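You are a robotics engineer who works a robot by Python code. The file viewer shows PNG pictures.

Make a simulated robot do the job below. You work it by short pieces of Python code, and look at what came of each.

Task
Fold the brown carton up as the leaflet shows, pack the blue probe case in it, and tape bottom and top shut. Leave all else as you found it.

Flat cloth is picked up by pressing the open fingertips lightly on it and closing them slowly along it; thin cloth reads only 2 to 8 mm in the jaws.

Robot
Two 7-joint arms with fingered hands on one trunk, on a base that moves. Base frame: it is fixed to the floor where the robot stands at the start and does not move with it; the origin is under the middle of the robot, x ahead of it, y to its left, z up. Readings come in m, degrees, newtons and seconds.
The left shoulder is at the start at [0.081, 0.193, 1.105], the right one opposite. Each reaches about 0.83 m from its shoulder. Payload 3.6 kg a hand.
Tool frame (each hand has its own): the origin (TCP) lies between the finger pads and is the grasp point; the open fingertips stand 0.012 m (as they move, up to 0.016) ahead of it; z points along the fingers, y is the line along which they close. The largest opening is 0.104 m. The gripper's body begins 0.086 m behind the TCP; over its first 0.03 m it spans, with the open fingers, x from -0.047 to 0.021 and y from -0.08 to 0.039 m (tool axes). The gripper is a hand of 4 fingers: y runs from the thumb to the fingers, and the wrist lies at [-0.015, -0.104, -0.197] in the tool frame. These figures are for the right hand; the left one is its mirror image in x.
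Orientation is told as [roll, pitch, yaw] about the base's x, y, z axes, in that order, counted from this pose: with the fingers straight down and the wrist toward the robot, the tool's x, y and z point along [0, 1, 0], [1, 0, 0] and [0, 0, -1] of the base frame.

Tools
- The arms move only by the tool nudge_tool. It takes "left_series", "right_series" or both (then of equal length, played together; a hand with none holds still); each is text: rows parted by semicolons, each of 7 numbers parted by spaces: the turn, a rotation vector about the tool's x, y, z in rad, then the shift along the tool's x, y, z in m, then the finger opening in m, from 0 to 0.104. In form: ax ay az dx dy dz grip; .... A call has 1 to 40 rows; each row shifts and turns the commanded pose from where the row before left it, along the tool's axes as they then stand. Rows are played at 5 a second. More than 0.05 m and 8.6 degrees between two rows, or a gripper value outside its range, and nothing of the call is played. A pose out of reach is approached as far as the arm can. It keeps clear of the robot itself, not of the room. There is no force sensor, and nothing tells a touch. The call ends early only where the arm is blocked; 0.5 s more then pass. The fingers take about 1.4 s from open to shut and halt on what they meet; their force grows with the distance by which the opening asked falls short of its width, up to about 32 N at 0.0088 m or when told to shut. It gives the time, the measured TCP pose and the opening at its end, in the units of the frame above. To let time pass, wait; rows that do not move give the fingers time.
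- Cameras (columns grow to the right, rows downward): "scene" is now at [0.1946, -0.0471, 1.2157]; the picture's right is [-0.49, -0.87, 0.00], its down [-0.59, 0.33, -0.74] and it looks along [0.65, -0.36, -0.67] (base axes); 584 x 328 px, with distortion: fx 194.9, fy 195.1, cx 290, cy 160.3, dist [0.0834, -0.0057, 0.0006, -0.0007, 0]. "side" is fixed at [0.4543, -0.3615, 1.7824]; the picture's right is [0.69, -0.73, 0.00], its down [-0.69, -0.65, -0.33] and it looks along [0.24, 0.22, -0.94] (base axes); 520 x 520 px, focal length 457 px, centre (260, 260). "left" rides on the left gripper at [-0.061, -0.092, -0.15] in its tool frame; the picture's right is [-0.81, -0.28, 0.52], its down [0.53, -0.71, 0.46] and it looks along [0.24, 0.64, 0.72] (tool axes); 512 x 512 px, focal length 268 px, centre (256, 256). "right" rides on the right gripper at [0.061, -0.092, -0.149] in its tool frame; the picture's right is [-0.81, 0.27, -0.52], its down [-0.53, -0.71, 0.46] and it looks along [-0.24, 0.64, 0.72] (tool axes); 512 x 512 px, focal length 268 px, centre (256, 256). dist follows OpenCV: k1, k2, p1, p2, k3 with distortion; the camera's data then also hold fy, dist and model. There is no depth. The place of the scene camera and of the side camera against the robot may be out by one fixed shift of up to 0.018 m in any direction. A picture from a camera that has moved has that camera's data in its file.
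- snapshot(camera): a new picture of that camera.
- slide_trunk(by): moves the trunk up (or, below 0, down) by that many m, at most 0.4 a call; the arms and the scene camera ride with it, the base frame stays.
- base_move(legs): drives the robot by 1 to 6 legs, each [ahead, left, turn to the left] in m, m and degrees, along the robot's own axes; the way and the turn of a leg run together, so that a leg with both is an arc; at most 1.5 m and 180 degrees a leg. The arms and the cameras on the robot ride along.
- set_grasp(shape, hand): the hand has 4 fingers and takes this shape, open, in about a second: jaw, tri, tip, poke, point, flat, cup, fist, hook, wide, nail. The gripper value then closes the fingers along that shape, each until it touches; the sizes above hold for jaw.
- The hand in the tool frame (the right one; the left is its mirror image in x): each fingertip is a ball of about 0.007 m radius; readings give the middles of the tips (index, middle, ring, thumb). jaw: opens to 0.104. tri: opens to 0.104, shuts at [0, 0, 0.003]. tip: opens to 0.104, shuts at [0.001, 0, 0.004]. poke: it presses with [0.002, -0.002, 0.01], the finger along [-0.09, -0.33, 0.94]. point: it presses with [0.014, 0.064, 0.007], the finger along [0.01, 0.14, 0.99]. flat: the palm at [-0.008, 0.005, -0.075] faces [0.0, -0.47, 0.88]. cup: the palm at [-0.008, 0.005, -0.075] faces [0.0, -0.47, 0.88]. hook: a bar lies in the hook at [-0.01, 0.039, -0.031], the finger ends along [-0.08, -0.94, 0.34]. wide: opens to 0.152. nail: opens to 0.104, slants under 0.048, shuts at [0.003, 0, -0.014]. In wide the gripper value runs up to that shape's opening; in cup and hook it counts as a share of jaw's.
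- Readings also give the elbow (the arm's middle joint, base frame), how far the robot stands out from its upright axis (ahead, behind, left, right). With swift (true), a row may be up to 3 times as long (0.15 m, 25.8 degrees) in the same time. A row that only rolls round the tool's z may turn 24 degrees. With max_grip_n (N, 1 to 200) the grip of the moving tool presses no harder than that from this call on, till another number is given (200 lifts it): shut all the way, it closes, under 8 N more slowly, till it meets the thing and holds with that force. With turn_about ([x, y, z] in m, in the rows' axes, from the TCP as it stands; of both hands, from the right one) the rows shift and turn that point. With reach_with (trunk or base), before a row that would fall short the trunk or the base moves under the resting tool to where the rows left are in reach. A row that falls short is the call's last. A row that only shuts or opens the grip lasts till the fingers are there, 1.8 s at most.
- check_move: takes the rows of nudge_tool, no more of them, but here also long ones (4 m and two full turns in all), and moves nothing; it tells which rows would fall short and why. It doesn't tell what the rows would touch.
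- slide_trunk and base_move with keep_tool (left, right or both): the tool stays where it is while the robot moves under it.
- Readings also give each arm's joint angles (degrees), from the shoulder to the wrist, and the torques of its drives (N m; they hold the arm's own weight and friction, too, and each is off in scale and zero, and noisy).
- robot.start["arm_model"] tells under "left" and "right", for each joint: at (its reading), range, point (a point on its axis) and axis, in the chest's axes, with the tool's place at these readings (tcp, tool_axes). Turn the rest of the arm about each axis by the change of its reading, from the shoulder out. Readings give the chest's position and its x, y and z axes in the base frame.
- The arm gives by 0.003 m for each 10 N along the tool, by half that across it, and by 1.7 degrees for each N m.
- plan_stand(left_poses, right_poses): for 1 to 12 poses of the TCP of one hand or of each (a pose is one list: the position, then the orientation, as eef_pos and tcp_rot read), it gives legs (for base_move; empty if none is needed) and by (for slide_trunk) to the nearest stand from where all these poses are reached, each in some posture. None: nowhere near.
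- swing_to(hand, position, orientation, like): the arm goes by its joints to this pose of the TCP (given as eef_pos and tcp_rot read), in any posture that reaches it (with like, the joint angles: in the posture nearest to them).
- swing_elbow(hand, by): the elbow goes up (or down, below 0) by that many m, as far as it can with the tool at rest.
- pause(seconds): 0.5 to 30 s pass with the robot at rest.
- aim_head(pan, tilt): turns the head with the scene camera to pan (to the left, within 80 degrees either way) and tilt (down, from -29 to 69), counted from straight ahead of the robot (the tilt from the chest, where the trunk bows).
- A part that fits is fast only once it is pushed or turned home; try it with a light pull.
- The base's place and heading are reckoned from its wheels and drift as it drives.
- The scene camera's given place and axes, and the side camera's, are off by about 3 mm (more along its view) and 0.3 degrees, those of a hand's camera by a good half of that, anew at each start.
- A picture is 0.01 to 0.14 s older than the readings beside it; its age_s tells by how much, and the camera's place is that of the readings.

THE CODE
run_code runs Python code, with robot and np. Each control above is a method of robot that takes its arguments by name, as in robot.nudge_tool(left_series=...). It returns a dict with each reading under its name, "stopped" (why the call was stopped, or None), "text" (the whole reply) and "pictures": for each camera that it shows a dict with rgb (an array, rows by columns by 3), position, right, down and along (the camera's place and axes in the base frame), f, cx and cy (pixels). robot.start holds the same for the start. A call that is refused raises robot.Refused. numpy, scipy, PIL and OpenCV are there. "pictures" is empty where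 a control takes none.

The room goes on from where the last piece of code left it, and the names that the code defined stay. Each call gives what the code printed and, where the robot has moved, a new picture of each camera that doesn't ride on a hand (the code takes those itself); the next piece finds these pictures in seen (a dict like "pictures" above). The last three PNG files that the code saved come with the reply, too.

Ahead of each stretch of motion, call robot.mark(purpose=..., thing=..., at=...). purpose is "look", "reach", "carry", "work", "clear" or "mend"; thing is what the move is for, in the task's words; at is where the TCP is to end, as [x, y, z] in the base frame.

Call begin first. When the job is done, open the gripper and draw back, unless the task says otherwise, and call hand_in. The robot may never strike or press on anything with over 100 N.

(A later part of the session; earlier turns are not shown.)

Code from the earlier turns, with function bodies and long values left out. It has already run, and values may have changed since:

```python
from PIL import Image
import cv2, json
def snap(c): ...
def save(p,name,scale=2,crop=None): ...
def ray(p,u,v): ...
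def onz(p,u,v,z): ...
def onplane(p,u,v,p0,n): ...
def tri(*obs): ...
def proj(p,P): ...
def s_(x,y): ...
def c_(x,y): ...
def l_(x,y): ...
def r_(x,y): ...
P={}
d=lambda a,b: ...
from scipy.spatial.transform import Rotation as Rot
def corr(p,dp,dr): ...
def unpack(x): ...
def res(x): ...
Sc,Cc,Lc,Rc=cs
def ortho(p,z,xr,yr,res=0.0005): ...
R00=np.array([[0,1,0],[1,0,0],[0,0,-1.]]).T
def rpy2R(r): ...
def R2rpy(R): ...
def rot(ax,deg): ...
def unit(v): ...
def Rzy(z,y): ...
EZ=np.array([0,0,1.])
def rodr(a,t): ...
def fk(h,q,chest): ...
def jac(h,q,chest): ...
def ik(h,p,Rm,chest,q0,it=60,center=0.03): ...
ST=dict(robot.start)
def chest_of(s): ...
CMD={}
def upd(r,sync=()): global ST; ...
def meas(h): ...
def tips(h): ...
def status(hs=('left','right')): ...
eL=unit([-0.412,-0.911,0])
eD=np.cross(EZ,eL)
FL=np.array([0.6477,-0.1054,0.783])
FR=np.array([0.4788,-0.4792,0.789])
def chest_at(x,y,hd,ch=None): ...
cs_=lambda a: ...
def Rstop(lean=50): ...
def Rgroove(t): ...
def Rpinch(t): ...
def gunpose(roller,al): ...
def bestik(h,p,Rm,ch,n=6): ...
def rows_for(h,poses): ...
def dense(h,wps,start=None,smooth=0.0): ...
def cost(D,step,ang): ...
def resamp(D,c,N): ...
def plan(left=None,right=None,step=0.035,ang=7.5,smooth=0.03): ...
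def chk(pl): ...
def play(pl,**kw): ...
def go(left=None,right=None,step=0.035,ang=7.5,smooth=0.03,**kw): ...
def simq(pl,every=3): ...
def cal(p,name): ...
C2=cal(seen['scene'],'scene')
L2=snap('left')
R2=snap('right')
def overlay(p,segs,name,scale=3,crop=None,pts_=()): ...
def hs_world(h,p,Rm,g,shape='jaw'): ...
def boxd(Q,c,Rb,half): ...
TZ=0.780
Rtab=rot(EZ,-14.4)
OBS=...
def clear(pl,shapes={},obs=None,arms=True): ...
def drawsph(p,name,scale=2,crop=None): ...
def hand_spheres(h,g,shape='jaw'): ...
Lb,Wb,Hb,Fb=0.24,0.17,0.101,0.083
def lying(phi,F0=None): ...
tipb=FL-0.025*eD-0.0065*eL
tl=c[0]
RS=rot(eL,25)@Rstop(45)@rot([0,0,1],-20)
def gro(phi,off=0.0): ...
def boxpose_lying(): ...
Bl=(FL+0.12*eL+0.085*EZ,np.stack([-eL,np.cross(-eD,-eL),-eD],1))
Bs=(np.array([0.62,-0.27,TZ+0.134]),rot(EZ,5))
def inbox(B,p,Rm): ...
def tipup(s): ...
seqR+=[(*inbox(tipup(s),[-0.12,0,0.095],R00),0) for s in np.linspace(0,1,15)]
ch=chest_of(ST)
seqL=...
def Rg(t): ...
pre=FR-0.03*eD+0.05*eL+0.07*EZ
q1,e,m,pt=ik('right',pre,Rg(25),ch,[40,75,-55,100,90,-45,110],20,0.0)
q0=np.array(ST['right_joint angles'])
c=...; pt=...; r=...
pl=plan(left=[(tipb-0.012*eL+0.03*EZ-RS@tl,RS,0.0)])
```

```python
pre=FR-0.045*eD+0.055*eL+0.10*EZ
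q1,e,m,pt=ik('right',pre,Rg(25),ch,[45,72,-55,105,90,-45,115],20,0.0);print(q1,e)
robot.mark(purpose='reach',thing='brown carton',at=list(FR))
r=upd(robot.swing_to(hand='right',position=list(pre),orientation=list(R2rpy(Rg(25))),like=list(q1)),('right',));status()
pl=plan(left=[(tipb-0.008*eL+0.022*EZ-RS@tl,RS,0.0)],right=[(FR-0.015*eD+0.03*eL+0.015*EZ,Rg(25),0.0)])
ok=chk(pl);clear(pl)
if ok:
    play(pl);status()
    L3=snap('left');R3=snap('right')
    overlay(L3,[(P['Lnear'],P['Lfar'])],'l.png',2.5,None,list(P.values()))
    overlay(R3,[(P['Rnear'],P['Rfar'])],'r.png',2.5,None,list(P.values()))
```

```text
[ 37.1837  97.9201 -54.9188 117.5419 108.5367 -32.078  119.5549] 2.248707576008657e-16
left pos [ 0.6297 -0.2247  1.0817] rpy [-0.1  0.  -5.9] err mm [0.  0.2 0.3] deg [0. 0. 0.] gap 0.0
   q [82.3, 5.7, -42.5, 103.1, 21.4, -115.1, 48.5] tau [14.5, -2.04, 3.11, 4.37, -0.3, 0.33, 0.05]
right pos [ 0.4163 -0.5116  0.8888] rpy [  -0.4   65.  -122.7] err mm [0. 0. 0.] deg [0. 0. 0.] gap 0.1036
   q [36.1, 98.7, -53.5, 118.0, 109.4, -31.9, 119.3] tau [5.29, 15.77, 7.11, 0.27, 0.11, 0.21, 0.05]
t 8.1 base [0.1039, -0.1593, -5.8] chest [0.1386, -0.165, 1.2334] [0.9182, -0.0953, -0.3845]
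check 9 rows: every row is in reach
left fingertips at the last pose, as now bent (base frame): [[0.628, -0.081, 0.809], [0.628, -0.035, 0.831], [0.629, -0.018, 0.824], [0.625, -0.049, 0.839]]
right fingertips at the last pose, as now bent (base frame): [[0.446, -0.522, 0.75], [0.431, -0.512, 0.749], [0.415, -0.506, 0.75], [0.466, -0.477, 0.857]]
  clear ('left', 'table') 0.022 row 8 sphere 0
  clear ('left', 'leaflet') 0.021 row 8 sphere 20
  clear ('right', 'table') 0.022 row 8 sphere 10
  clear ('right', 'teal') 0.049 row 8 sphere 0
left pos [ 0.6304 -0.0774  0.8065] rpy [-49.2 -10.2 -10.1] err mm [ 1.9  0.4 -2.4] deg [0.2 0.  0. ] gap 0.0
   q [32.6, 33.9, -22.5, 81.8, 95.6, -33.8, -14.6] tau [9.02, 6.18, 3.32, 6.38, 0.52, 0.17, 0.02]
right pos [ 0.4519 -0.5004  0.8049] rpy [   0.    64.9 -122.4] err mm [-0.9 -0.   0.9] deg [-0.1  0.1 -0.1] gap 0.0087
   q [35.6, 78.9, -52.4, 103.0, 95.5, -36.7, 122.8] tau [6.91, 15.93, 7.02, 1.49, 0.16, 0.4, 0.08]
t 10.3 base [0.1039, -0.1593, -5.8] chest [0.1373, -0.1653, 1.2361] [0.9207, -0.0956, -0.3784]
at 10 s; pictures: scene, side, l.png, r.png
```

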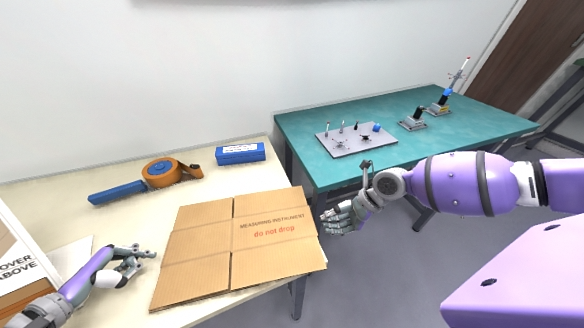

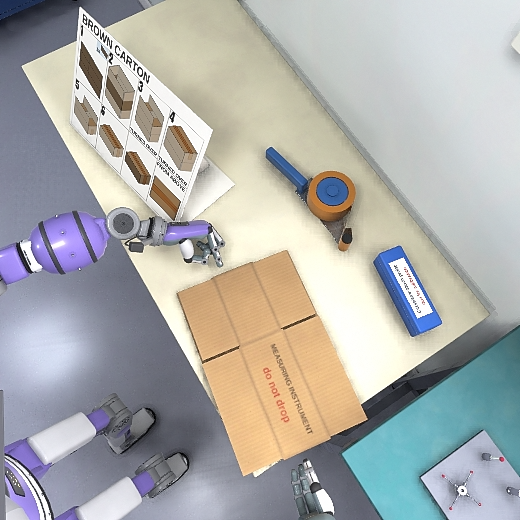

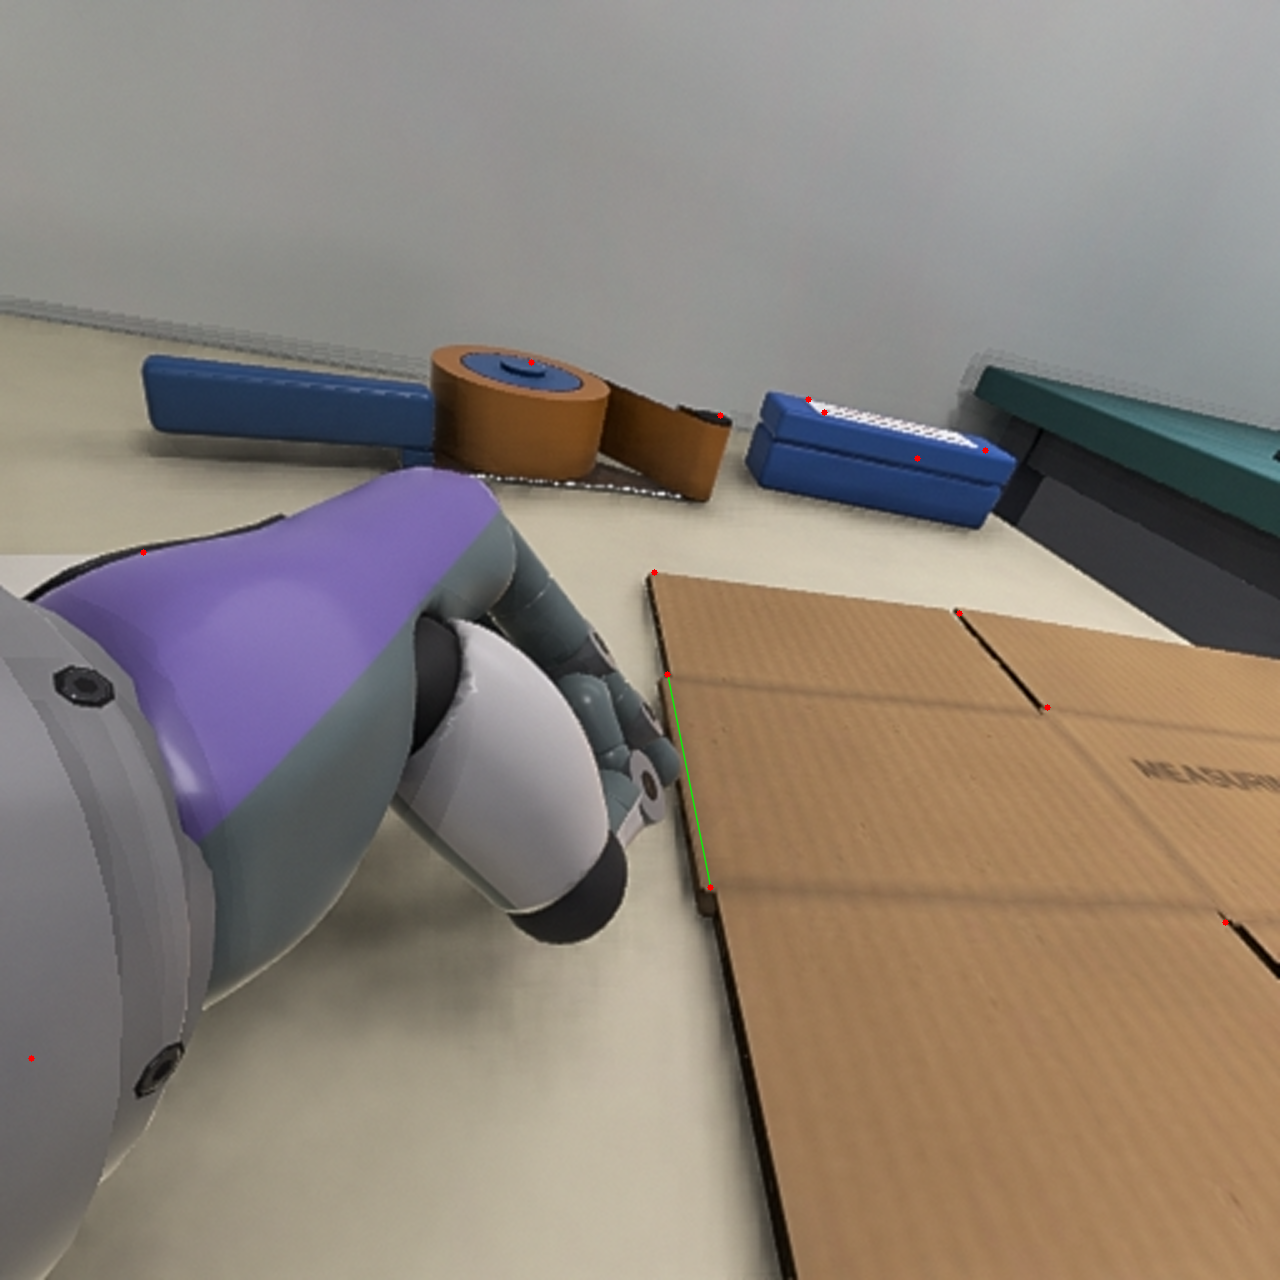

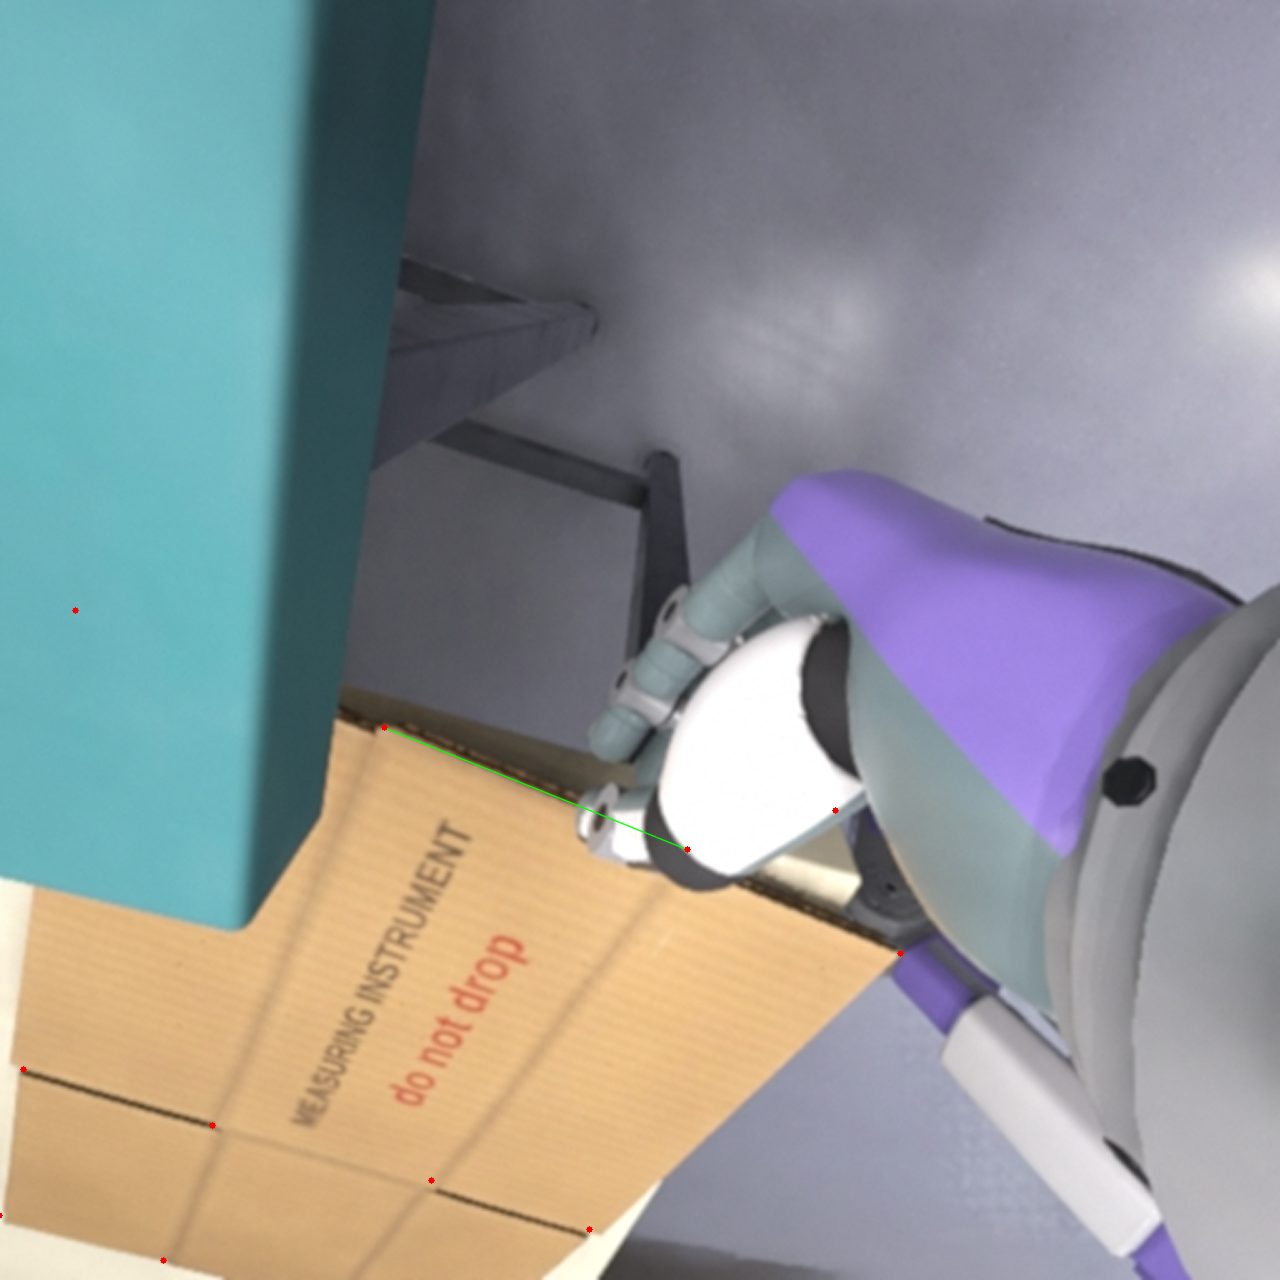

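```python
r=robot.snapshot(camera='left');upd(r);L3=r['pictures']['left'];R3=snap('right');status()
save(L3,'l.png',8,(230,215,350,385));save(R3,'r.png',5,(120,250,380,400));save(L2,'l2.png',6,(270,300,440,460))
```

```text
left pos [ 0.6304 -0.0774  0.8065] rpy [-49.2 -10.2 -10.1] err mm [ 1.9  0.4 -2.4] deg [0.2 0.  0. ] gap 0.0
   q [32.6, 33.9, -22.5, 81.8, 95.6, -33.8, -14.6] tau [9.02, 6.18, 3.32, 6.38, 0.52, 0.17, 0.02]
right pos [ 0.4519 -0.5004  0.8049] rpy [   0.    64.9 -122.4] err mm [-0.9 -0.   0.9] deg [-0.1  0.1 -0.1] gap 0.0087
   q [35.6, 78.9, -52.4, 103.0, 95.5, -36.7, 122.8] tau [6.91, 15.93, 7.02, 1.49, 0.16, 0.4, 0.08]
t 10.3 base [0.1039, -0.1593, -5.8] chest [0.1373, -0.1653, 1.2361] [0.9207, -0.0956, -0.3784]
at 10 s; pictures: l.png, r.png, l2.png
```

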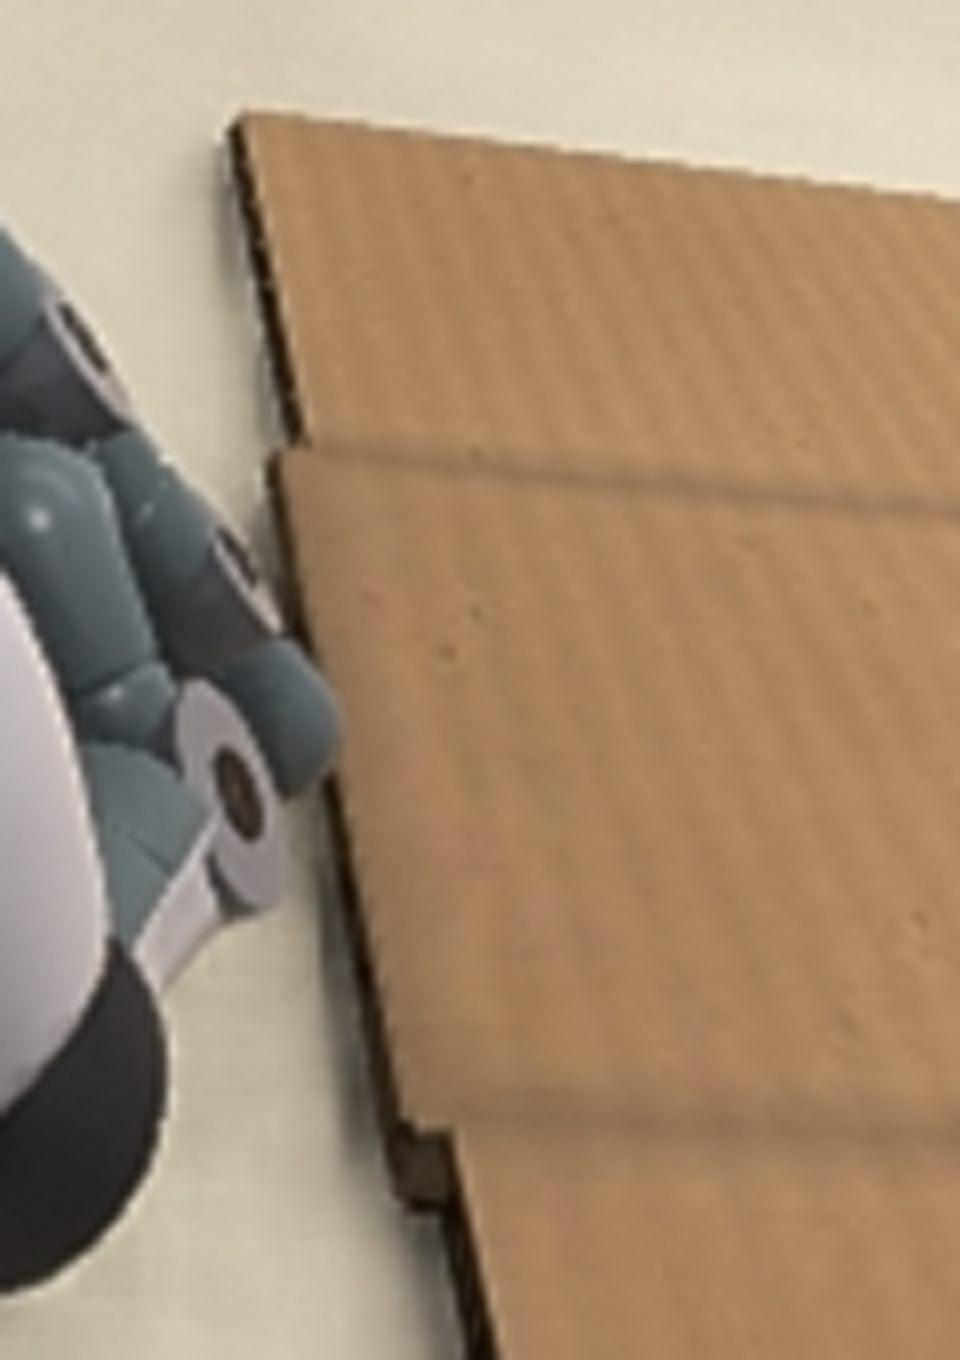

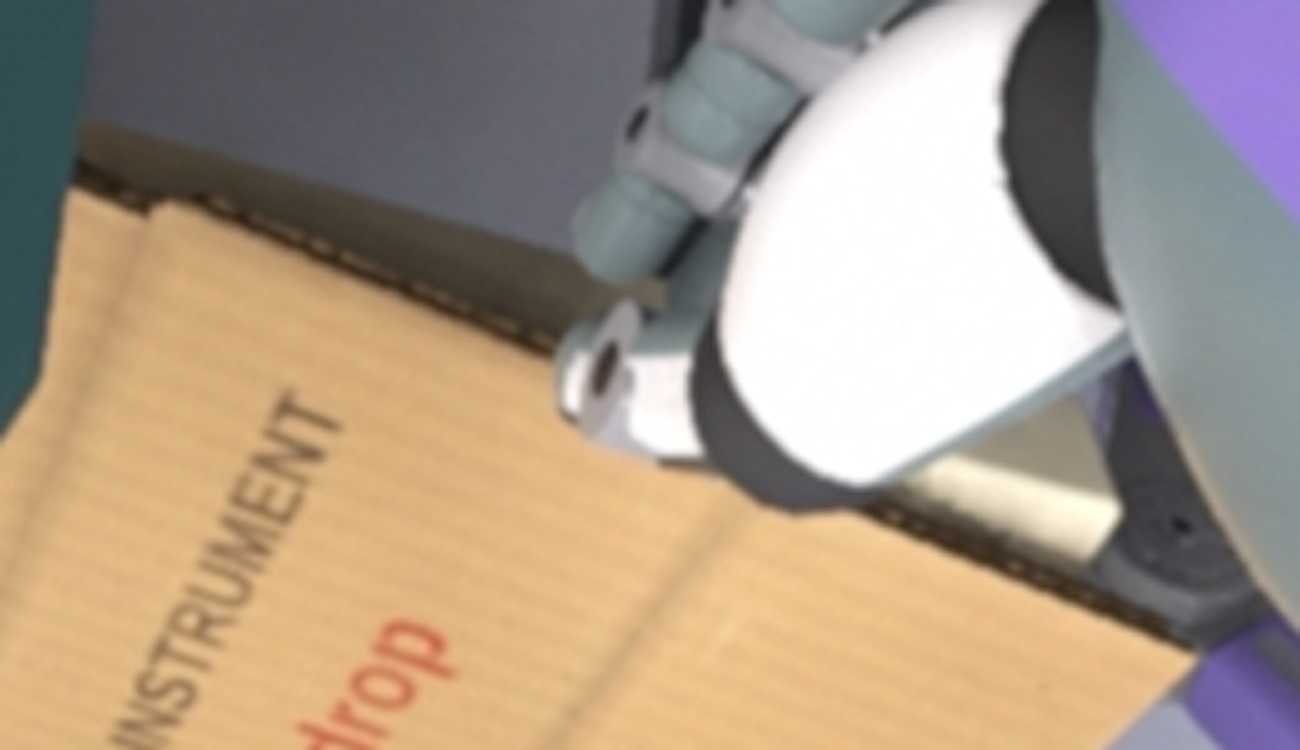

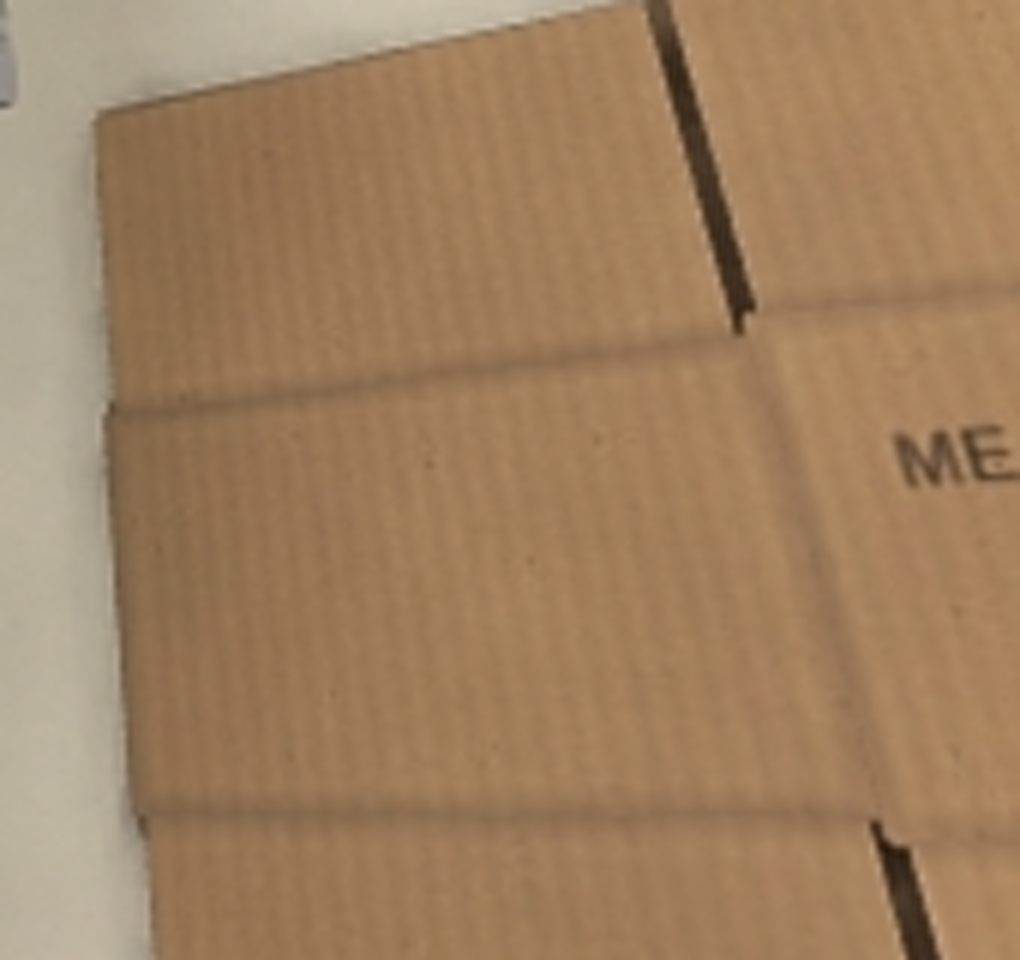

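```python
print(ST['right_fingertips'],ST['left_fingertips'])
l3=lambda x,y:(L3,230+x/8,215+y/8);l2=lambda x,y:(L2,270+x/6,300+y/6);r3=lambda x,y:(R3,120+x/5,250+y/5)
print('A',tri(l3(245,112),l2(97,115)))
a=tri(l3(284,450),l2(108,412));print('Lfar',a)
b=tri(l3(412,1122),l2(138,812));print('Lnear',b)
print('bottom',onplane(*l3(398,1195),b[0],eL),onplane(*l3(398,1195),b[0],eD),onplane(*l3(440,1212),b[0],eD))
print('Rfar',tri(r3(163,203),(R2,282/2.5,713/2.5),(C2,130+896/5,130+378/5)))
print('D',tri(r3(1198,655),(C2,130+985/5,130+693/5),(Rc,363/2,757/2)))
print('sfi',tri((R3,215/2.5,1128/2.5),(L3,1043/2.5,710/2.5)),'sni',tri((R3,436/2.5,1190/2.5),(L3,1222/2.5,915/2.5)))
for z in(0.788,0.790,0.792):print(z,onz(*r3(163,203),z),onz(*r3(545,358),z),onz(*r3(1198,655),z))
print(tips('right'),tips('left')[0])
```

```text
[[0.0058, 0.0096, 0.0043], [-0.0118, 0.0065, 0.0042], [-0.0265, 0.0109, -0.0002], [0.0005, -0.0145, 0.0033]] [[-0.0028, 0.0005, 0.0028], [0.0097, -0.0038, -0.0473], [0.0245, -0.0064, -0.0553], [-0.0069, -0.0028, -0.0413]]
A (array([ 0.767 , -0.1617,  0.7845]), [0.0002858929170640808, 0.00028589291706420294])
Lfar (array([ 0.6903, -0.1233,  0.7838]), [0.0004931513976509764, 0.0004931513976511773])
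Lnear (array([ 0.6044, -0.0853,  0.7834]), [0.0007864956547418107, 0.0007864956547418029])
bottom [ 0.6031 -0.0847  0.7762] [ 0.604  -0.086   0.7742] [ 0.6022 -0.0901  0.7721]
Rfar (array([ 0.5254, -0.5002,  0.791 ]), [0.001127093797813324, 0.0021882668895869184, 0.0013069644119944276])
D (array([ 0.3562, -0.4192,  0.7914]), [0.0006170982862108569, 0.0015093351074974065, 0.0009238433909038947])
sfi (array([ 0.6239, -0.2781,  0.7916]), [0.00010485049722471321, 0.00010485049722456271]) sni (array([ 0.5322, -0.2354,  0.7911]), [0.0022357667213366316, 0.0022357667213366563])
0.788 [ 0.5272 -0.4967  0.788 ] [ 0.4699 -0.4722  0.788 ] [ 0.3535 -0.4152  0.788 ]
0.79 [ 0.5262 -0.4981  0.79  ] [ 0.4696 -0.4739  0.79  ] [ 0.3547 -0.4176  0.79  ]
0.792 [ 0.5253 -0.4996  0.792 ] [ 0.4694 -0.4756  0.792 ] [ 0.3559 -0.4201  0.792 ]
[[ 0.4567 -0.5037  0.7944]
 [ 0.4425 -0.4932  0.7972]
 [ 0.427  -0.4903  0.7951]
 [ 0.4572 -0.493   0.8166]] [ 0.6301 -0.0814  0.8069]
at 10 s; pictures: none, as the robot has not moved
```

```python
TZ=0.7755;OBS['table']=(np.array([0.375,-0.45,TZ-0.015])+Rtab@[0.3,0.6,0],Rtab,np.array([0.3,0.6,0.015]))
def cpt(l,d,z): return l*eL+d*eD+z*EZ
D0=float(FL@eD);print(D0,FR@eD)
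BIAS={'left':meas('left')[0]-CMD['left'][0],'right':meas('right')[0]-CMD['right'][0]}
tl=np.array(ST['left_fingertips'][0])
stopc=cpt(-0.1717-0.008,D0-0.025,TZ+0.0072)
pL=stopc-RS@tl
def gro(phi,rho=None):
    c,s=cs_(phi);t=np.interp(phi,[0,55,90,120],[25,25,38,48])
    if rho is None: rho=np.interp(phi,[0,15,28,45,90],[-0.003,-0.003,0,0.003,0.005])
    l=-0.1727+0.004*s+0.240+(0.1705+rho)*c+0.008;z=TZ+0.004+(0.1705+rho)*s+0.0065
    return cpt(l,D0-0.015,z)-BIAS['right'],Rg(t),0.0
g0=gro(2.5,0.012)
robot.mark(purpose='reach',thing='brown carton',at=list(pL))
pl=plan(left=[(pL-BIAS['left'],RS,0.0)],right=[g0],step=0.008);clear(pl)
arc={'right':[gro(p) for p in np.arange(5,116,5)]};chk(arc)
play(pl);status();print(ST['right_fingertips']);print([ (t@eL,t[2]) for t in tips('right')],tips('left')[0]@eL,tips('left')[0])
L4=snap('left');R4=snap('right');save(L4,'l.png',4,(180,200,400,420));save(R4,'r.png',5,(120,230,380,400))
```

```text
0.6335856344832835 0.6337233575538301
  clear ('left', 'table') 0.002 row 3 sphere 0
  clear ('left', 'leaflet') 0.020 row 2 sphere 20
  clear ('right', 'table') 0.009 row 3 sphere 10
  clear ('right', 'teal') 0.049 row 2 sphere 0
check 23 rows: every row is in reach
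right fingertips at the last pose, as now bent (base frame): [[0.565, -0.264, 0.936], [0.552, -0.253, 0.937], [0.536, -0.249, 0.937], [0.567, -0.25, 0.949]]
left pos [ 0.6286 -0.0824  0.7887] rpy [-49.4 -10.4 -10. ] err mm [1.6 1.1 4. ] deg [-0.1 -0.1  0.1] gap 0.0
   q [32.5, 30.8, -21.9, 77.9, 97.1, -33.9, -19.9] tau [6.63, 5.24, 0.79, 5.31, -0.17, -0.25, -0.17]
right pos [ 0.4561 -0.489   0.7921] rpy [   0.    64.9 -122.4] err mm [-2.2  0.7 -1. ] deg [-0.1  0.1 -0.1] gap 0.0
   q [36.1, 76.0, -53.0, 102.1, 91.9, -36.9, 125.3] tau [6.73, 15.3, 7.34, 1.48, 0.18, 0.41, 0.08]
t 11.7 base [0.1038, -0.1593, -5.8] chest [0.1369, -0.165, 1.2362] [0.9209, -0.0956, -0.3779]
[[0.0062, 0.0, 0.0026], [-0.0123, 0.0027, 0.0035], [-0.0267, 0.004, 0.0006], [-0.002, 0.003, -0.0011]]
[(np.float64(0.2561476131923118), np.float64(0.790997081500862)), (np.float64(0.25387914830549413), np.float64(0.7881702662630611)), (np.float64(0.255005028157089), np.float64(0.7882232051503082)), (np.float64(0.25957464043615464), np.float64(0.7898499129679866))] -0.18023059325446836 [ 0.6283 -0.0864  0.7891]
at 12 s; pictures: scene, side, l.png, r.png
```

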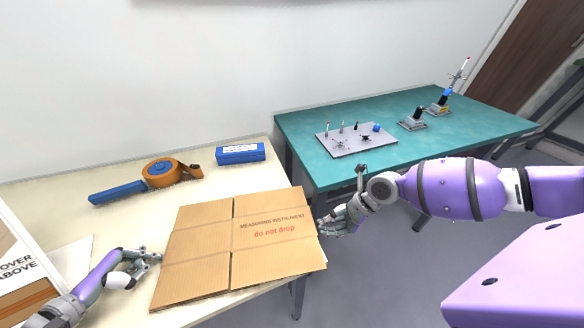

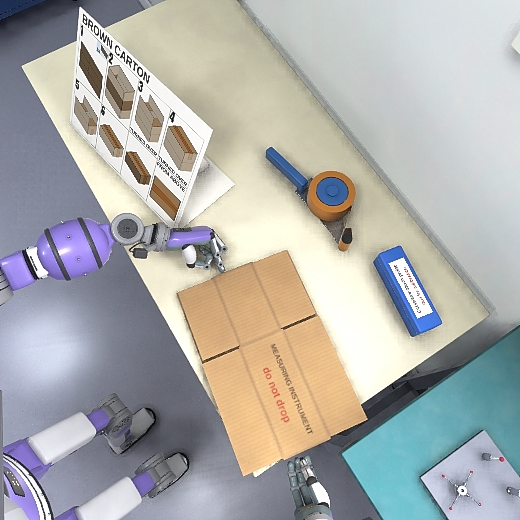

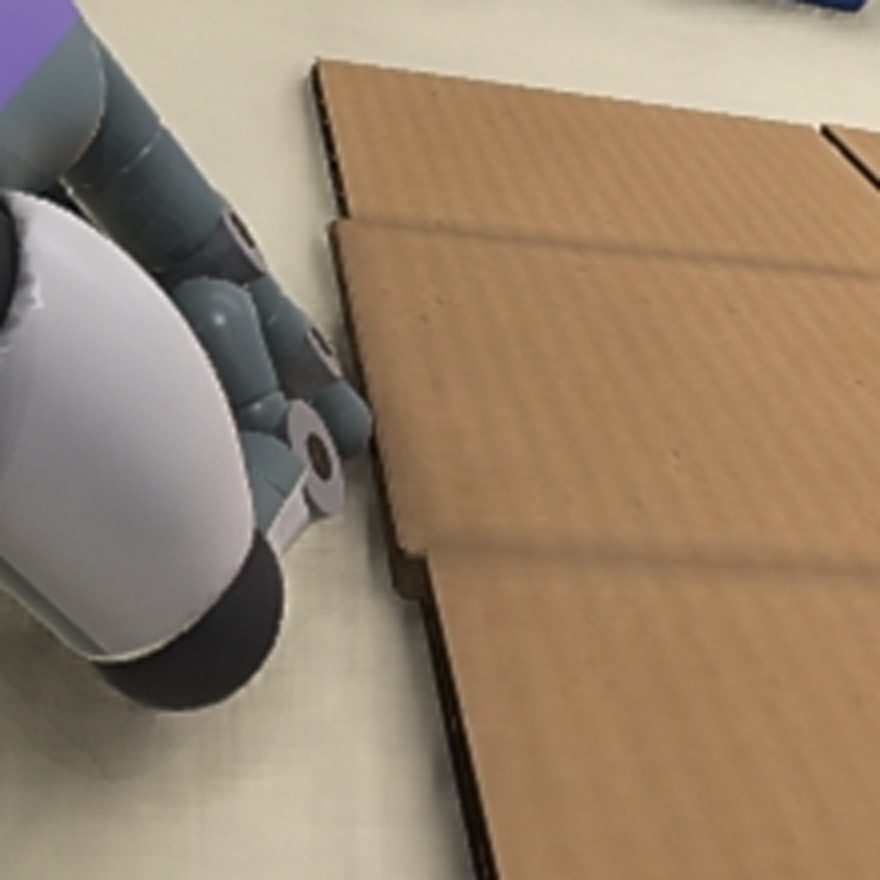

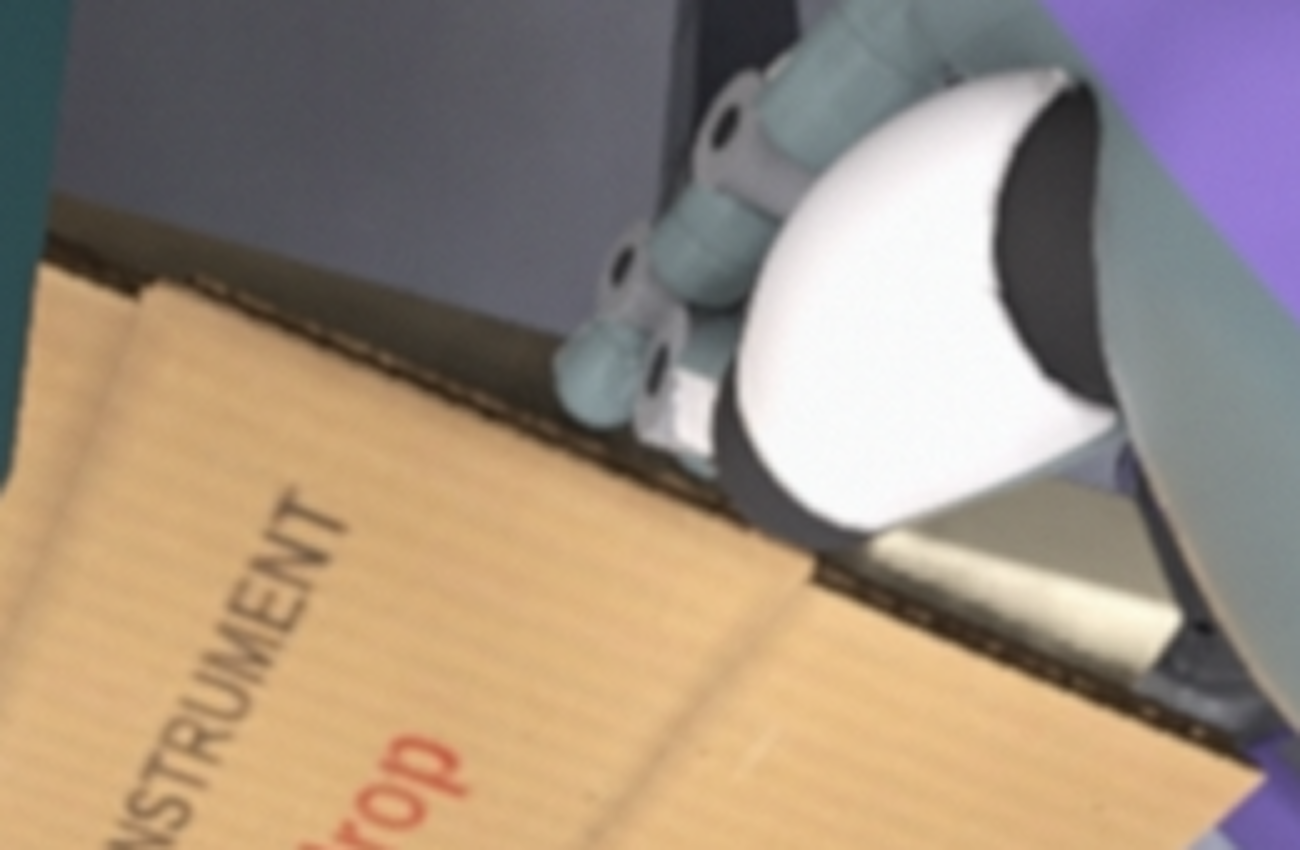

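```python
print(RS[2]);print(tips('left'))
C4=cal(seen['scene'],'scene');S4=cal(seen['side'],'side')
save(C4,'c.png',8,(20,220,180,328));save(S4,'s.png',10,(130,205,250,290))
def wrench(h,dtau):
    J,p,Rm,pt=jac(h,ST[h+'_joint angles'],chest_of(ST))
    w=1/np.array([0.5,0.5,0.3,0.3,0.08,0.08,0.04])
    return np.linalg.lstsq(J.T*w[:,None],-np.array(dtau)*w,rcond=None)[0]
w=wrench('left',np.array(ST['left_joint torques'])-[9.02,6.18,3.32,6.38,0.52,0.17,0.02]);print(w)
```

```text
[-0.7468  0.1779 -0.6409]
[[ 0.6283 -0.0864  0.7891]
 [ 0.6281 -0.0394  0.811 ]
 [ 0.6294 -0.0237  0.8046]
 [ 0.6248 -0.0545  0.8198]]
[ 1.223   3.6894  4.4771 -0.4502 -0.0286 -0.3521]
at 12 s; pictures: c.png, s.png
```

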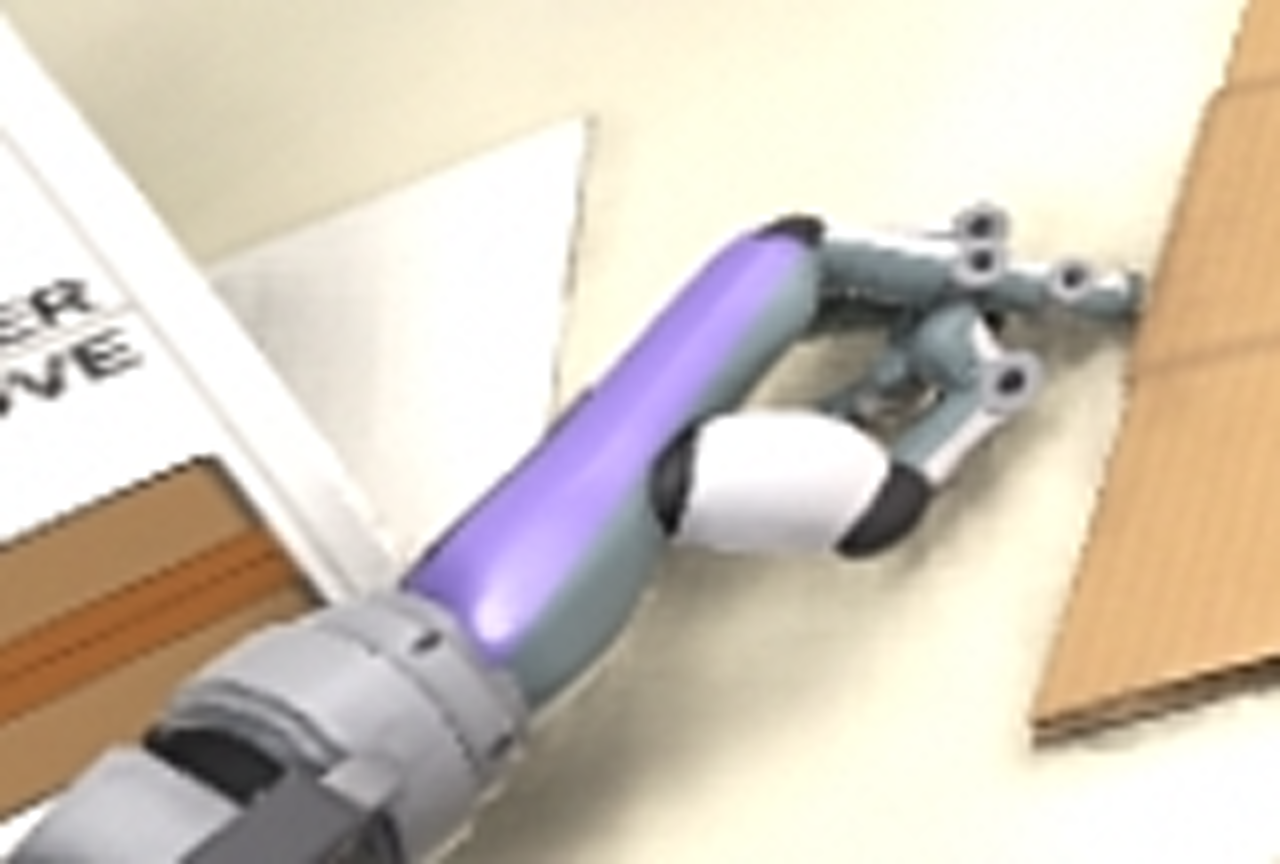

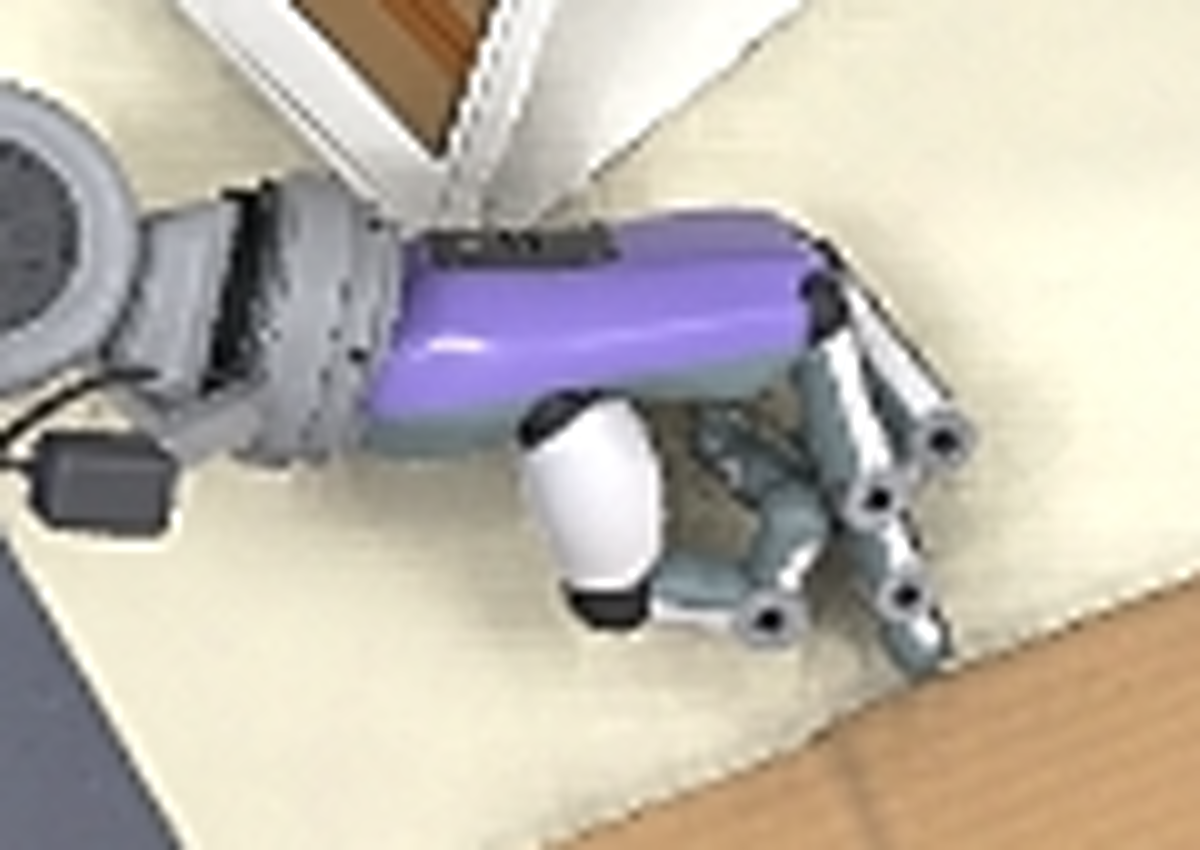

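```python
RS2=max([RS@rot([0,1,0],a) for a in(14,-14)],key=lambda M:-M[2,2]);print(RS2[2])
pL=stopc-RS2@tl
def gro(phi,rho=None):
    c,s=cs_(phi);t=np.interp(phi,[0,55,90,120],[25,25,38,48])
    if rho is None: rho=np.interp(phi,[0,15,28,45,90],[-0.003,-0.003,0,0.003,0.005])
    l=-0.1727+0.004*s+0.240+(0.1705+rho)*c+0.008;z=TZ+0.004+(0.1705+rho)*s+0.0065
    return cpt(l,D0-0.015,z)-BIAS['right'],Rg(t),0.005
BIAS['right']=meas('right')[0]-CMD['right'][0]
robot.mark(purpose='reach',thing='brown carton',at=list(pL))
pl=plan(left=[(pL-BIAS['left']*[1,1,0.5],RS2,0.0)],right=[gro(2.5,0.008)],step=0.008,ang=4);clear(pl)
play(pl);status();print(ST['right_fingertips']);print(np.array([(t@eL,t[2]) for t in tips('right')]),tips('left')[0]@eL,tips('left')[0])
L4=snap('left');R4=snap('right');save(L4,'l.png',4,(180,200,400,420));save(R4,'r.png',5,(120,230,380,400))
```

```text
[-0.5695  0.1779 -0.8025]
  clear ('left', 'table') 0.001 row 3 sphere 0
  clear ('left', 'leaflet') 0.025 row 0 sphere 20
  clear ('right', 'table') 0.007 row 3 sphere 10
  clear ('right', 'teal') 0.048 row 3 sphere 0
left pos [ 0.6269 -0.0846  0.789 ] rpy [-35.8 -10.8 -10.3] err mm [ 0.1 -1.1  4.5] deg [-0.5 -0.5 -0.3] gap 0.0
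   q [33.5, 36.2, -29.8, 89.5, 63.6, -27.7, 11.2] tau [4.74, 7.03, 1.7, 3.01, -0.45, -0.47, -0.35]
right pos [ 0.4599 -0.4865  0.7948] rpy [  -0.2   65.  -122.4] err mm [-1.3  0.4  0.1] deg [0.  0.1 0.1] gap 0.0031
   q [36.7, 75.7, -52.7, 102.4, 91.3, -37.6, 126.2] tau [7.35, 14.77, 7.27, 1.4, 0.26, 0.39, 0.01]
t 13.2 base [0.1038, -0.1593, -5.8] chest [0.1371, -0.1658, 1.2362] [0.9202, -0.0955, -0.3796]
[[0.0059, 0.0091, 0.0039], [-0.0105, 0.0093, 0.0041], [-0.0265, 0.0095, -0.0005], [0.0004, -0.0089, 0.0036]]
[[0.2549 0.7849]
 [0.2525 0.7847]
 [0.2546 0.7864]
 [0.2469 0.8013]] -0.17794785253859918 [ 0.6263 -0.0879  0.7879]
at 13 s; pictures: scene, side, l.png, r.png
```

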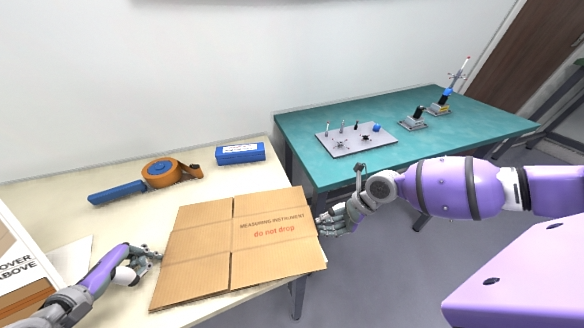

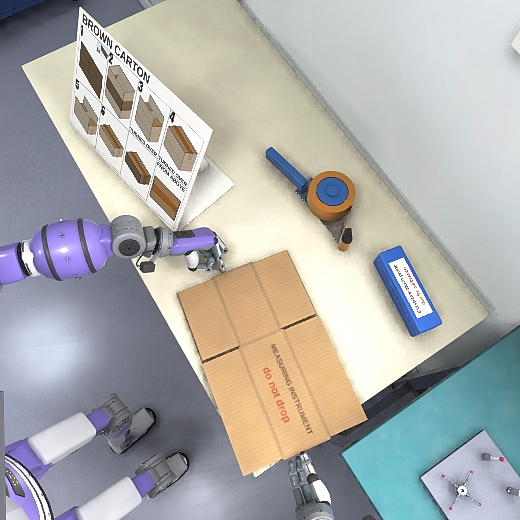

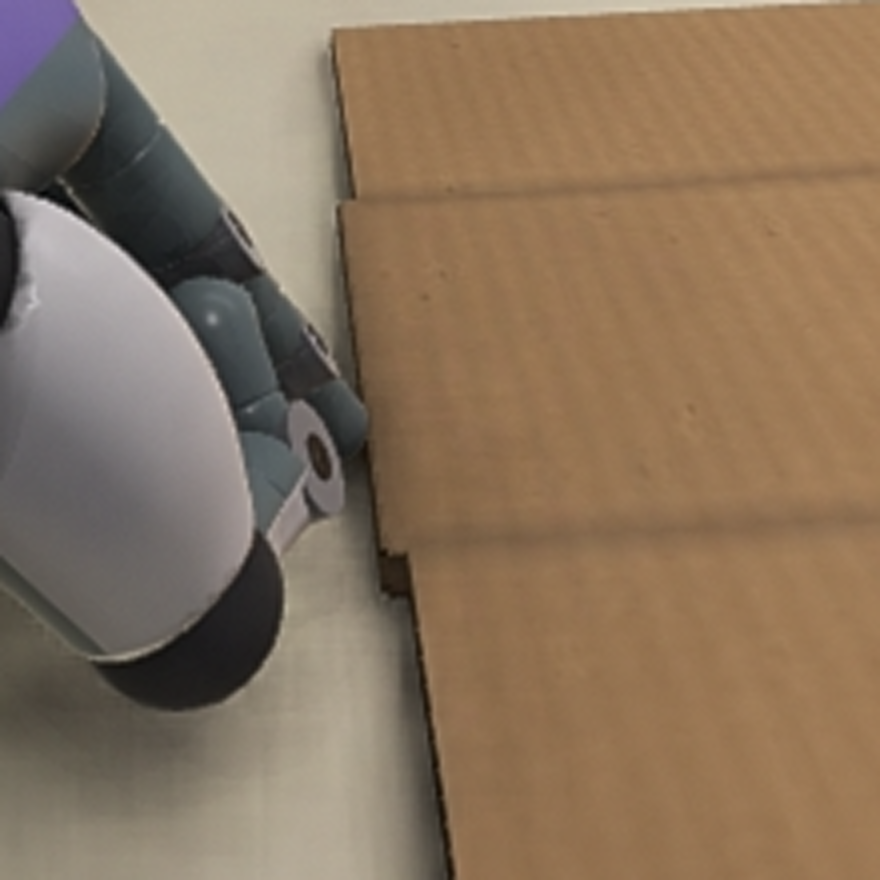

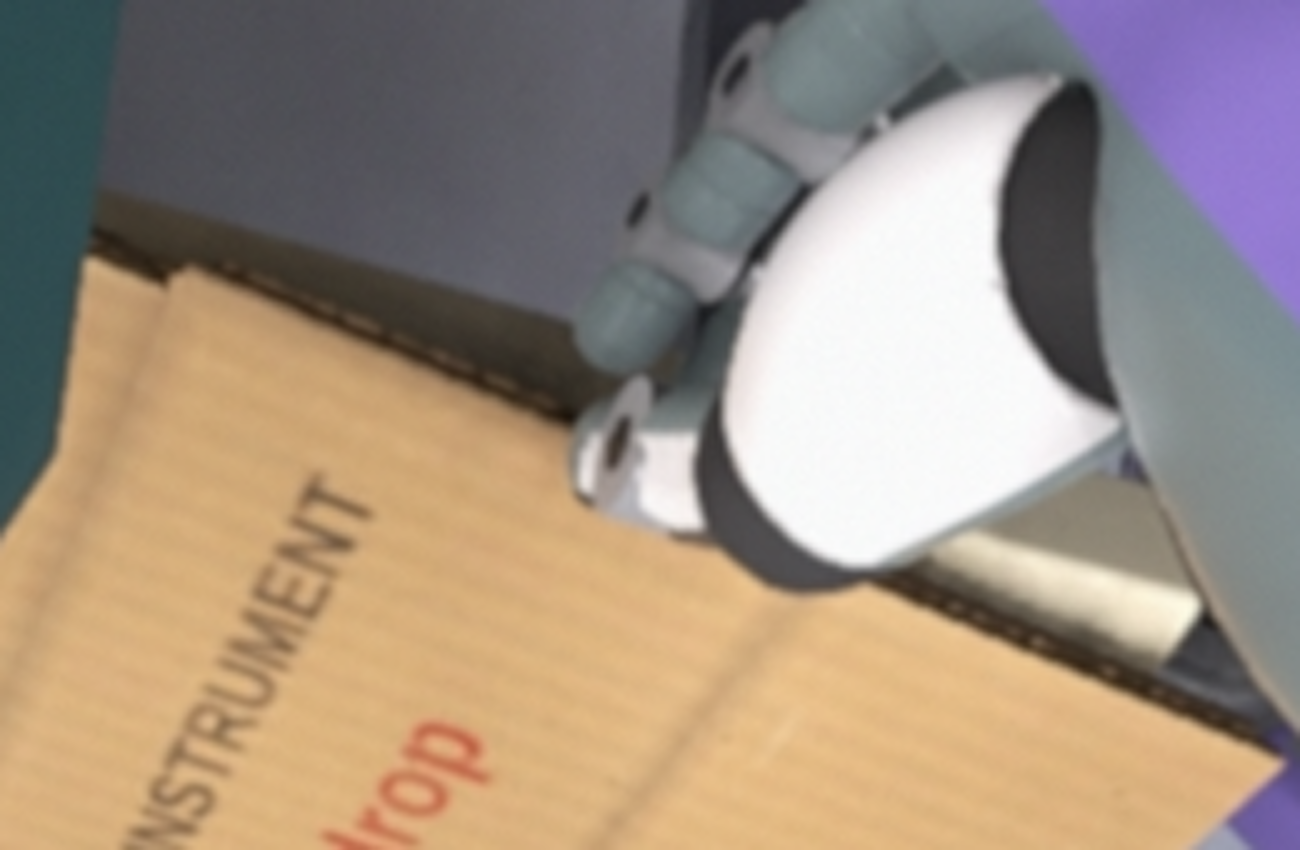

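```python
def tipsov(p,h,name,scale,crop,segs=()):
    overlay(p,segs,name,scale,crop)
    im=np.array(Image.open(name))
    for q in tips(h):
        z=(q-p['position'])@p['along'];uv=(proj(p,q)[0]-crop[:2])*scale
        cv2.circle(im,tuple(int(round(t)) for t in uv),int(0.007/z*p['f']*scale),(255,0,0),1)
    Image.fromarray(im).save(name)
tipsov(L4,'left','l.png',10,(230,240,320,360),[(cpt(-0.1717,D0-0.05,z),cpt(-0.1717,D0+0.05,z)) for z in(0.7835,0.7755)])
tipsov(R4,'right','r.png',10,(190,255,320,360),[(cpt(0.2388,D0-0.05,z),cpt(0.2388,D0+0.05,z)) for z in(0.791,0.783)])
C4=cal(seen['scene'],'scene')
tipsov(C4,'right','c.png',14,(290,195,360,275),[(cpt(0.2388,D0-0.05,z),cpt(0.2388,D0+0.05,z)) for z in(0.791,0.783)])
print(wrench('left',np.array(ST['left_joint torques'])-[9.02,6.18,3.32,6.38,0.52,0.17,0.02]))
```

```text
[ 1.4599 -1.0662  8.9473  0.0501  0.7491 -0.6392]
at 13 s; pictures: l.png, r.png, c.png
```

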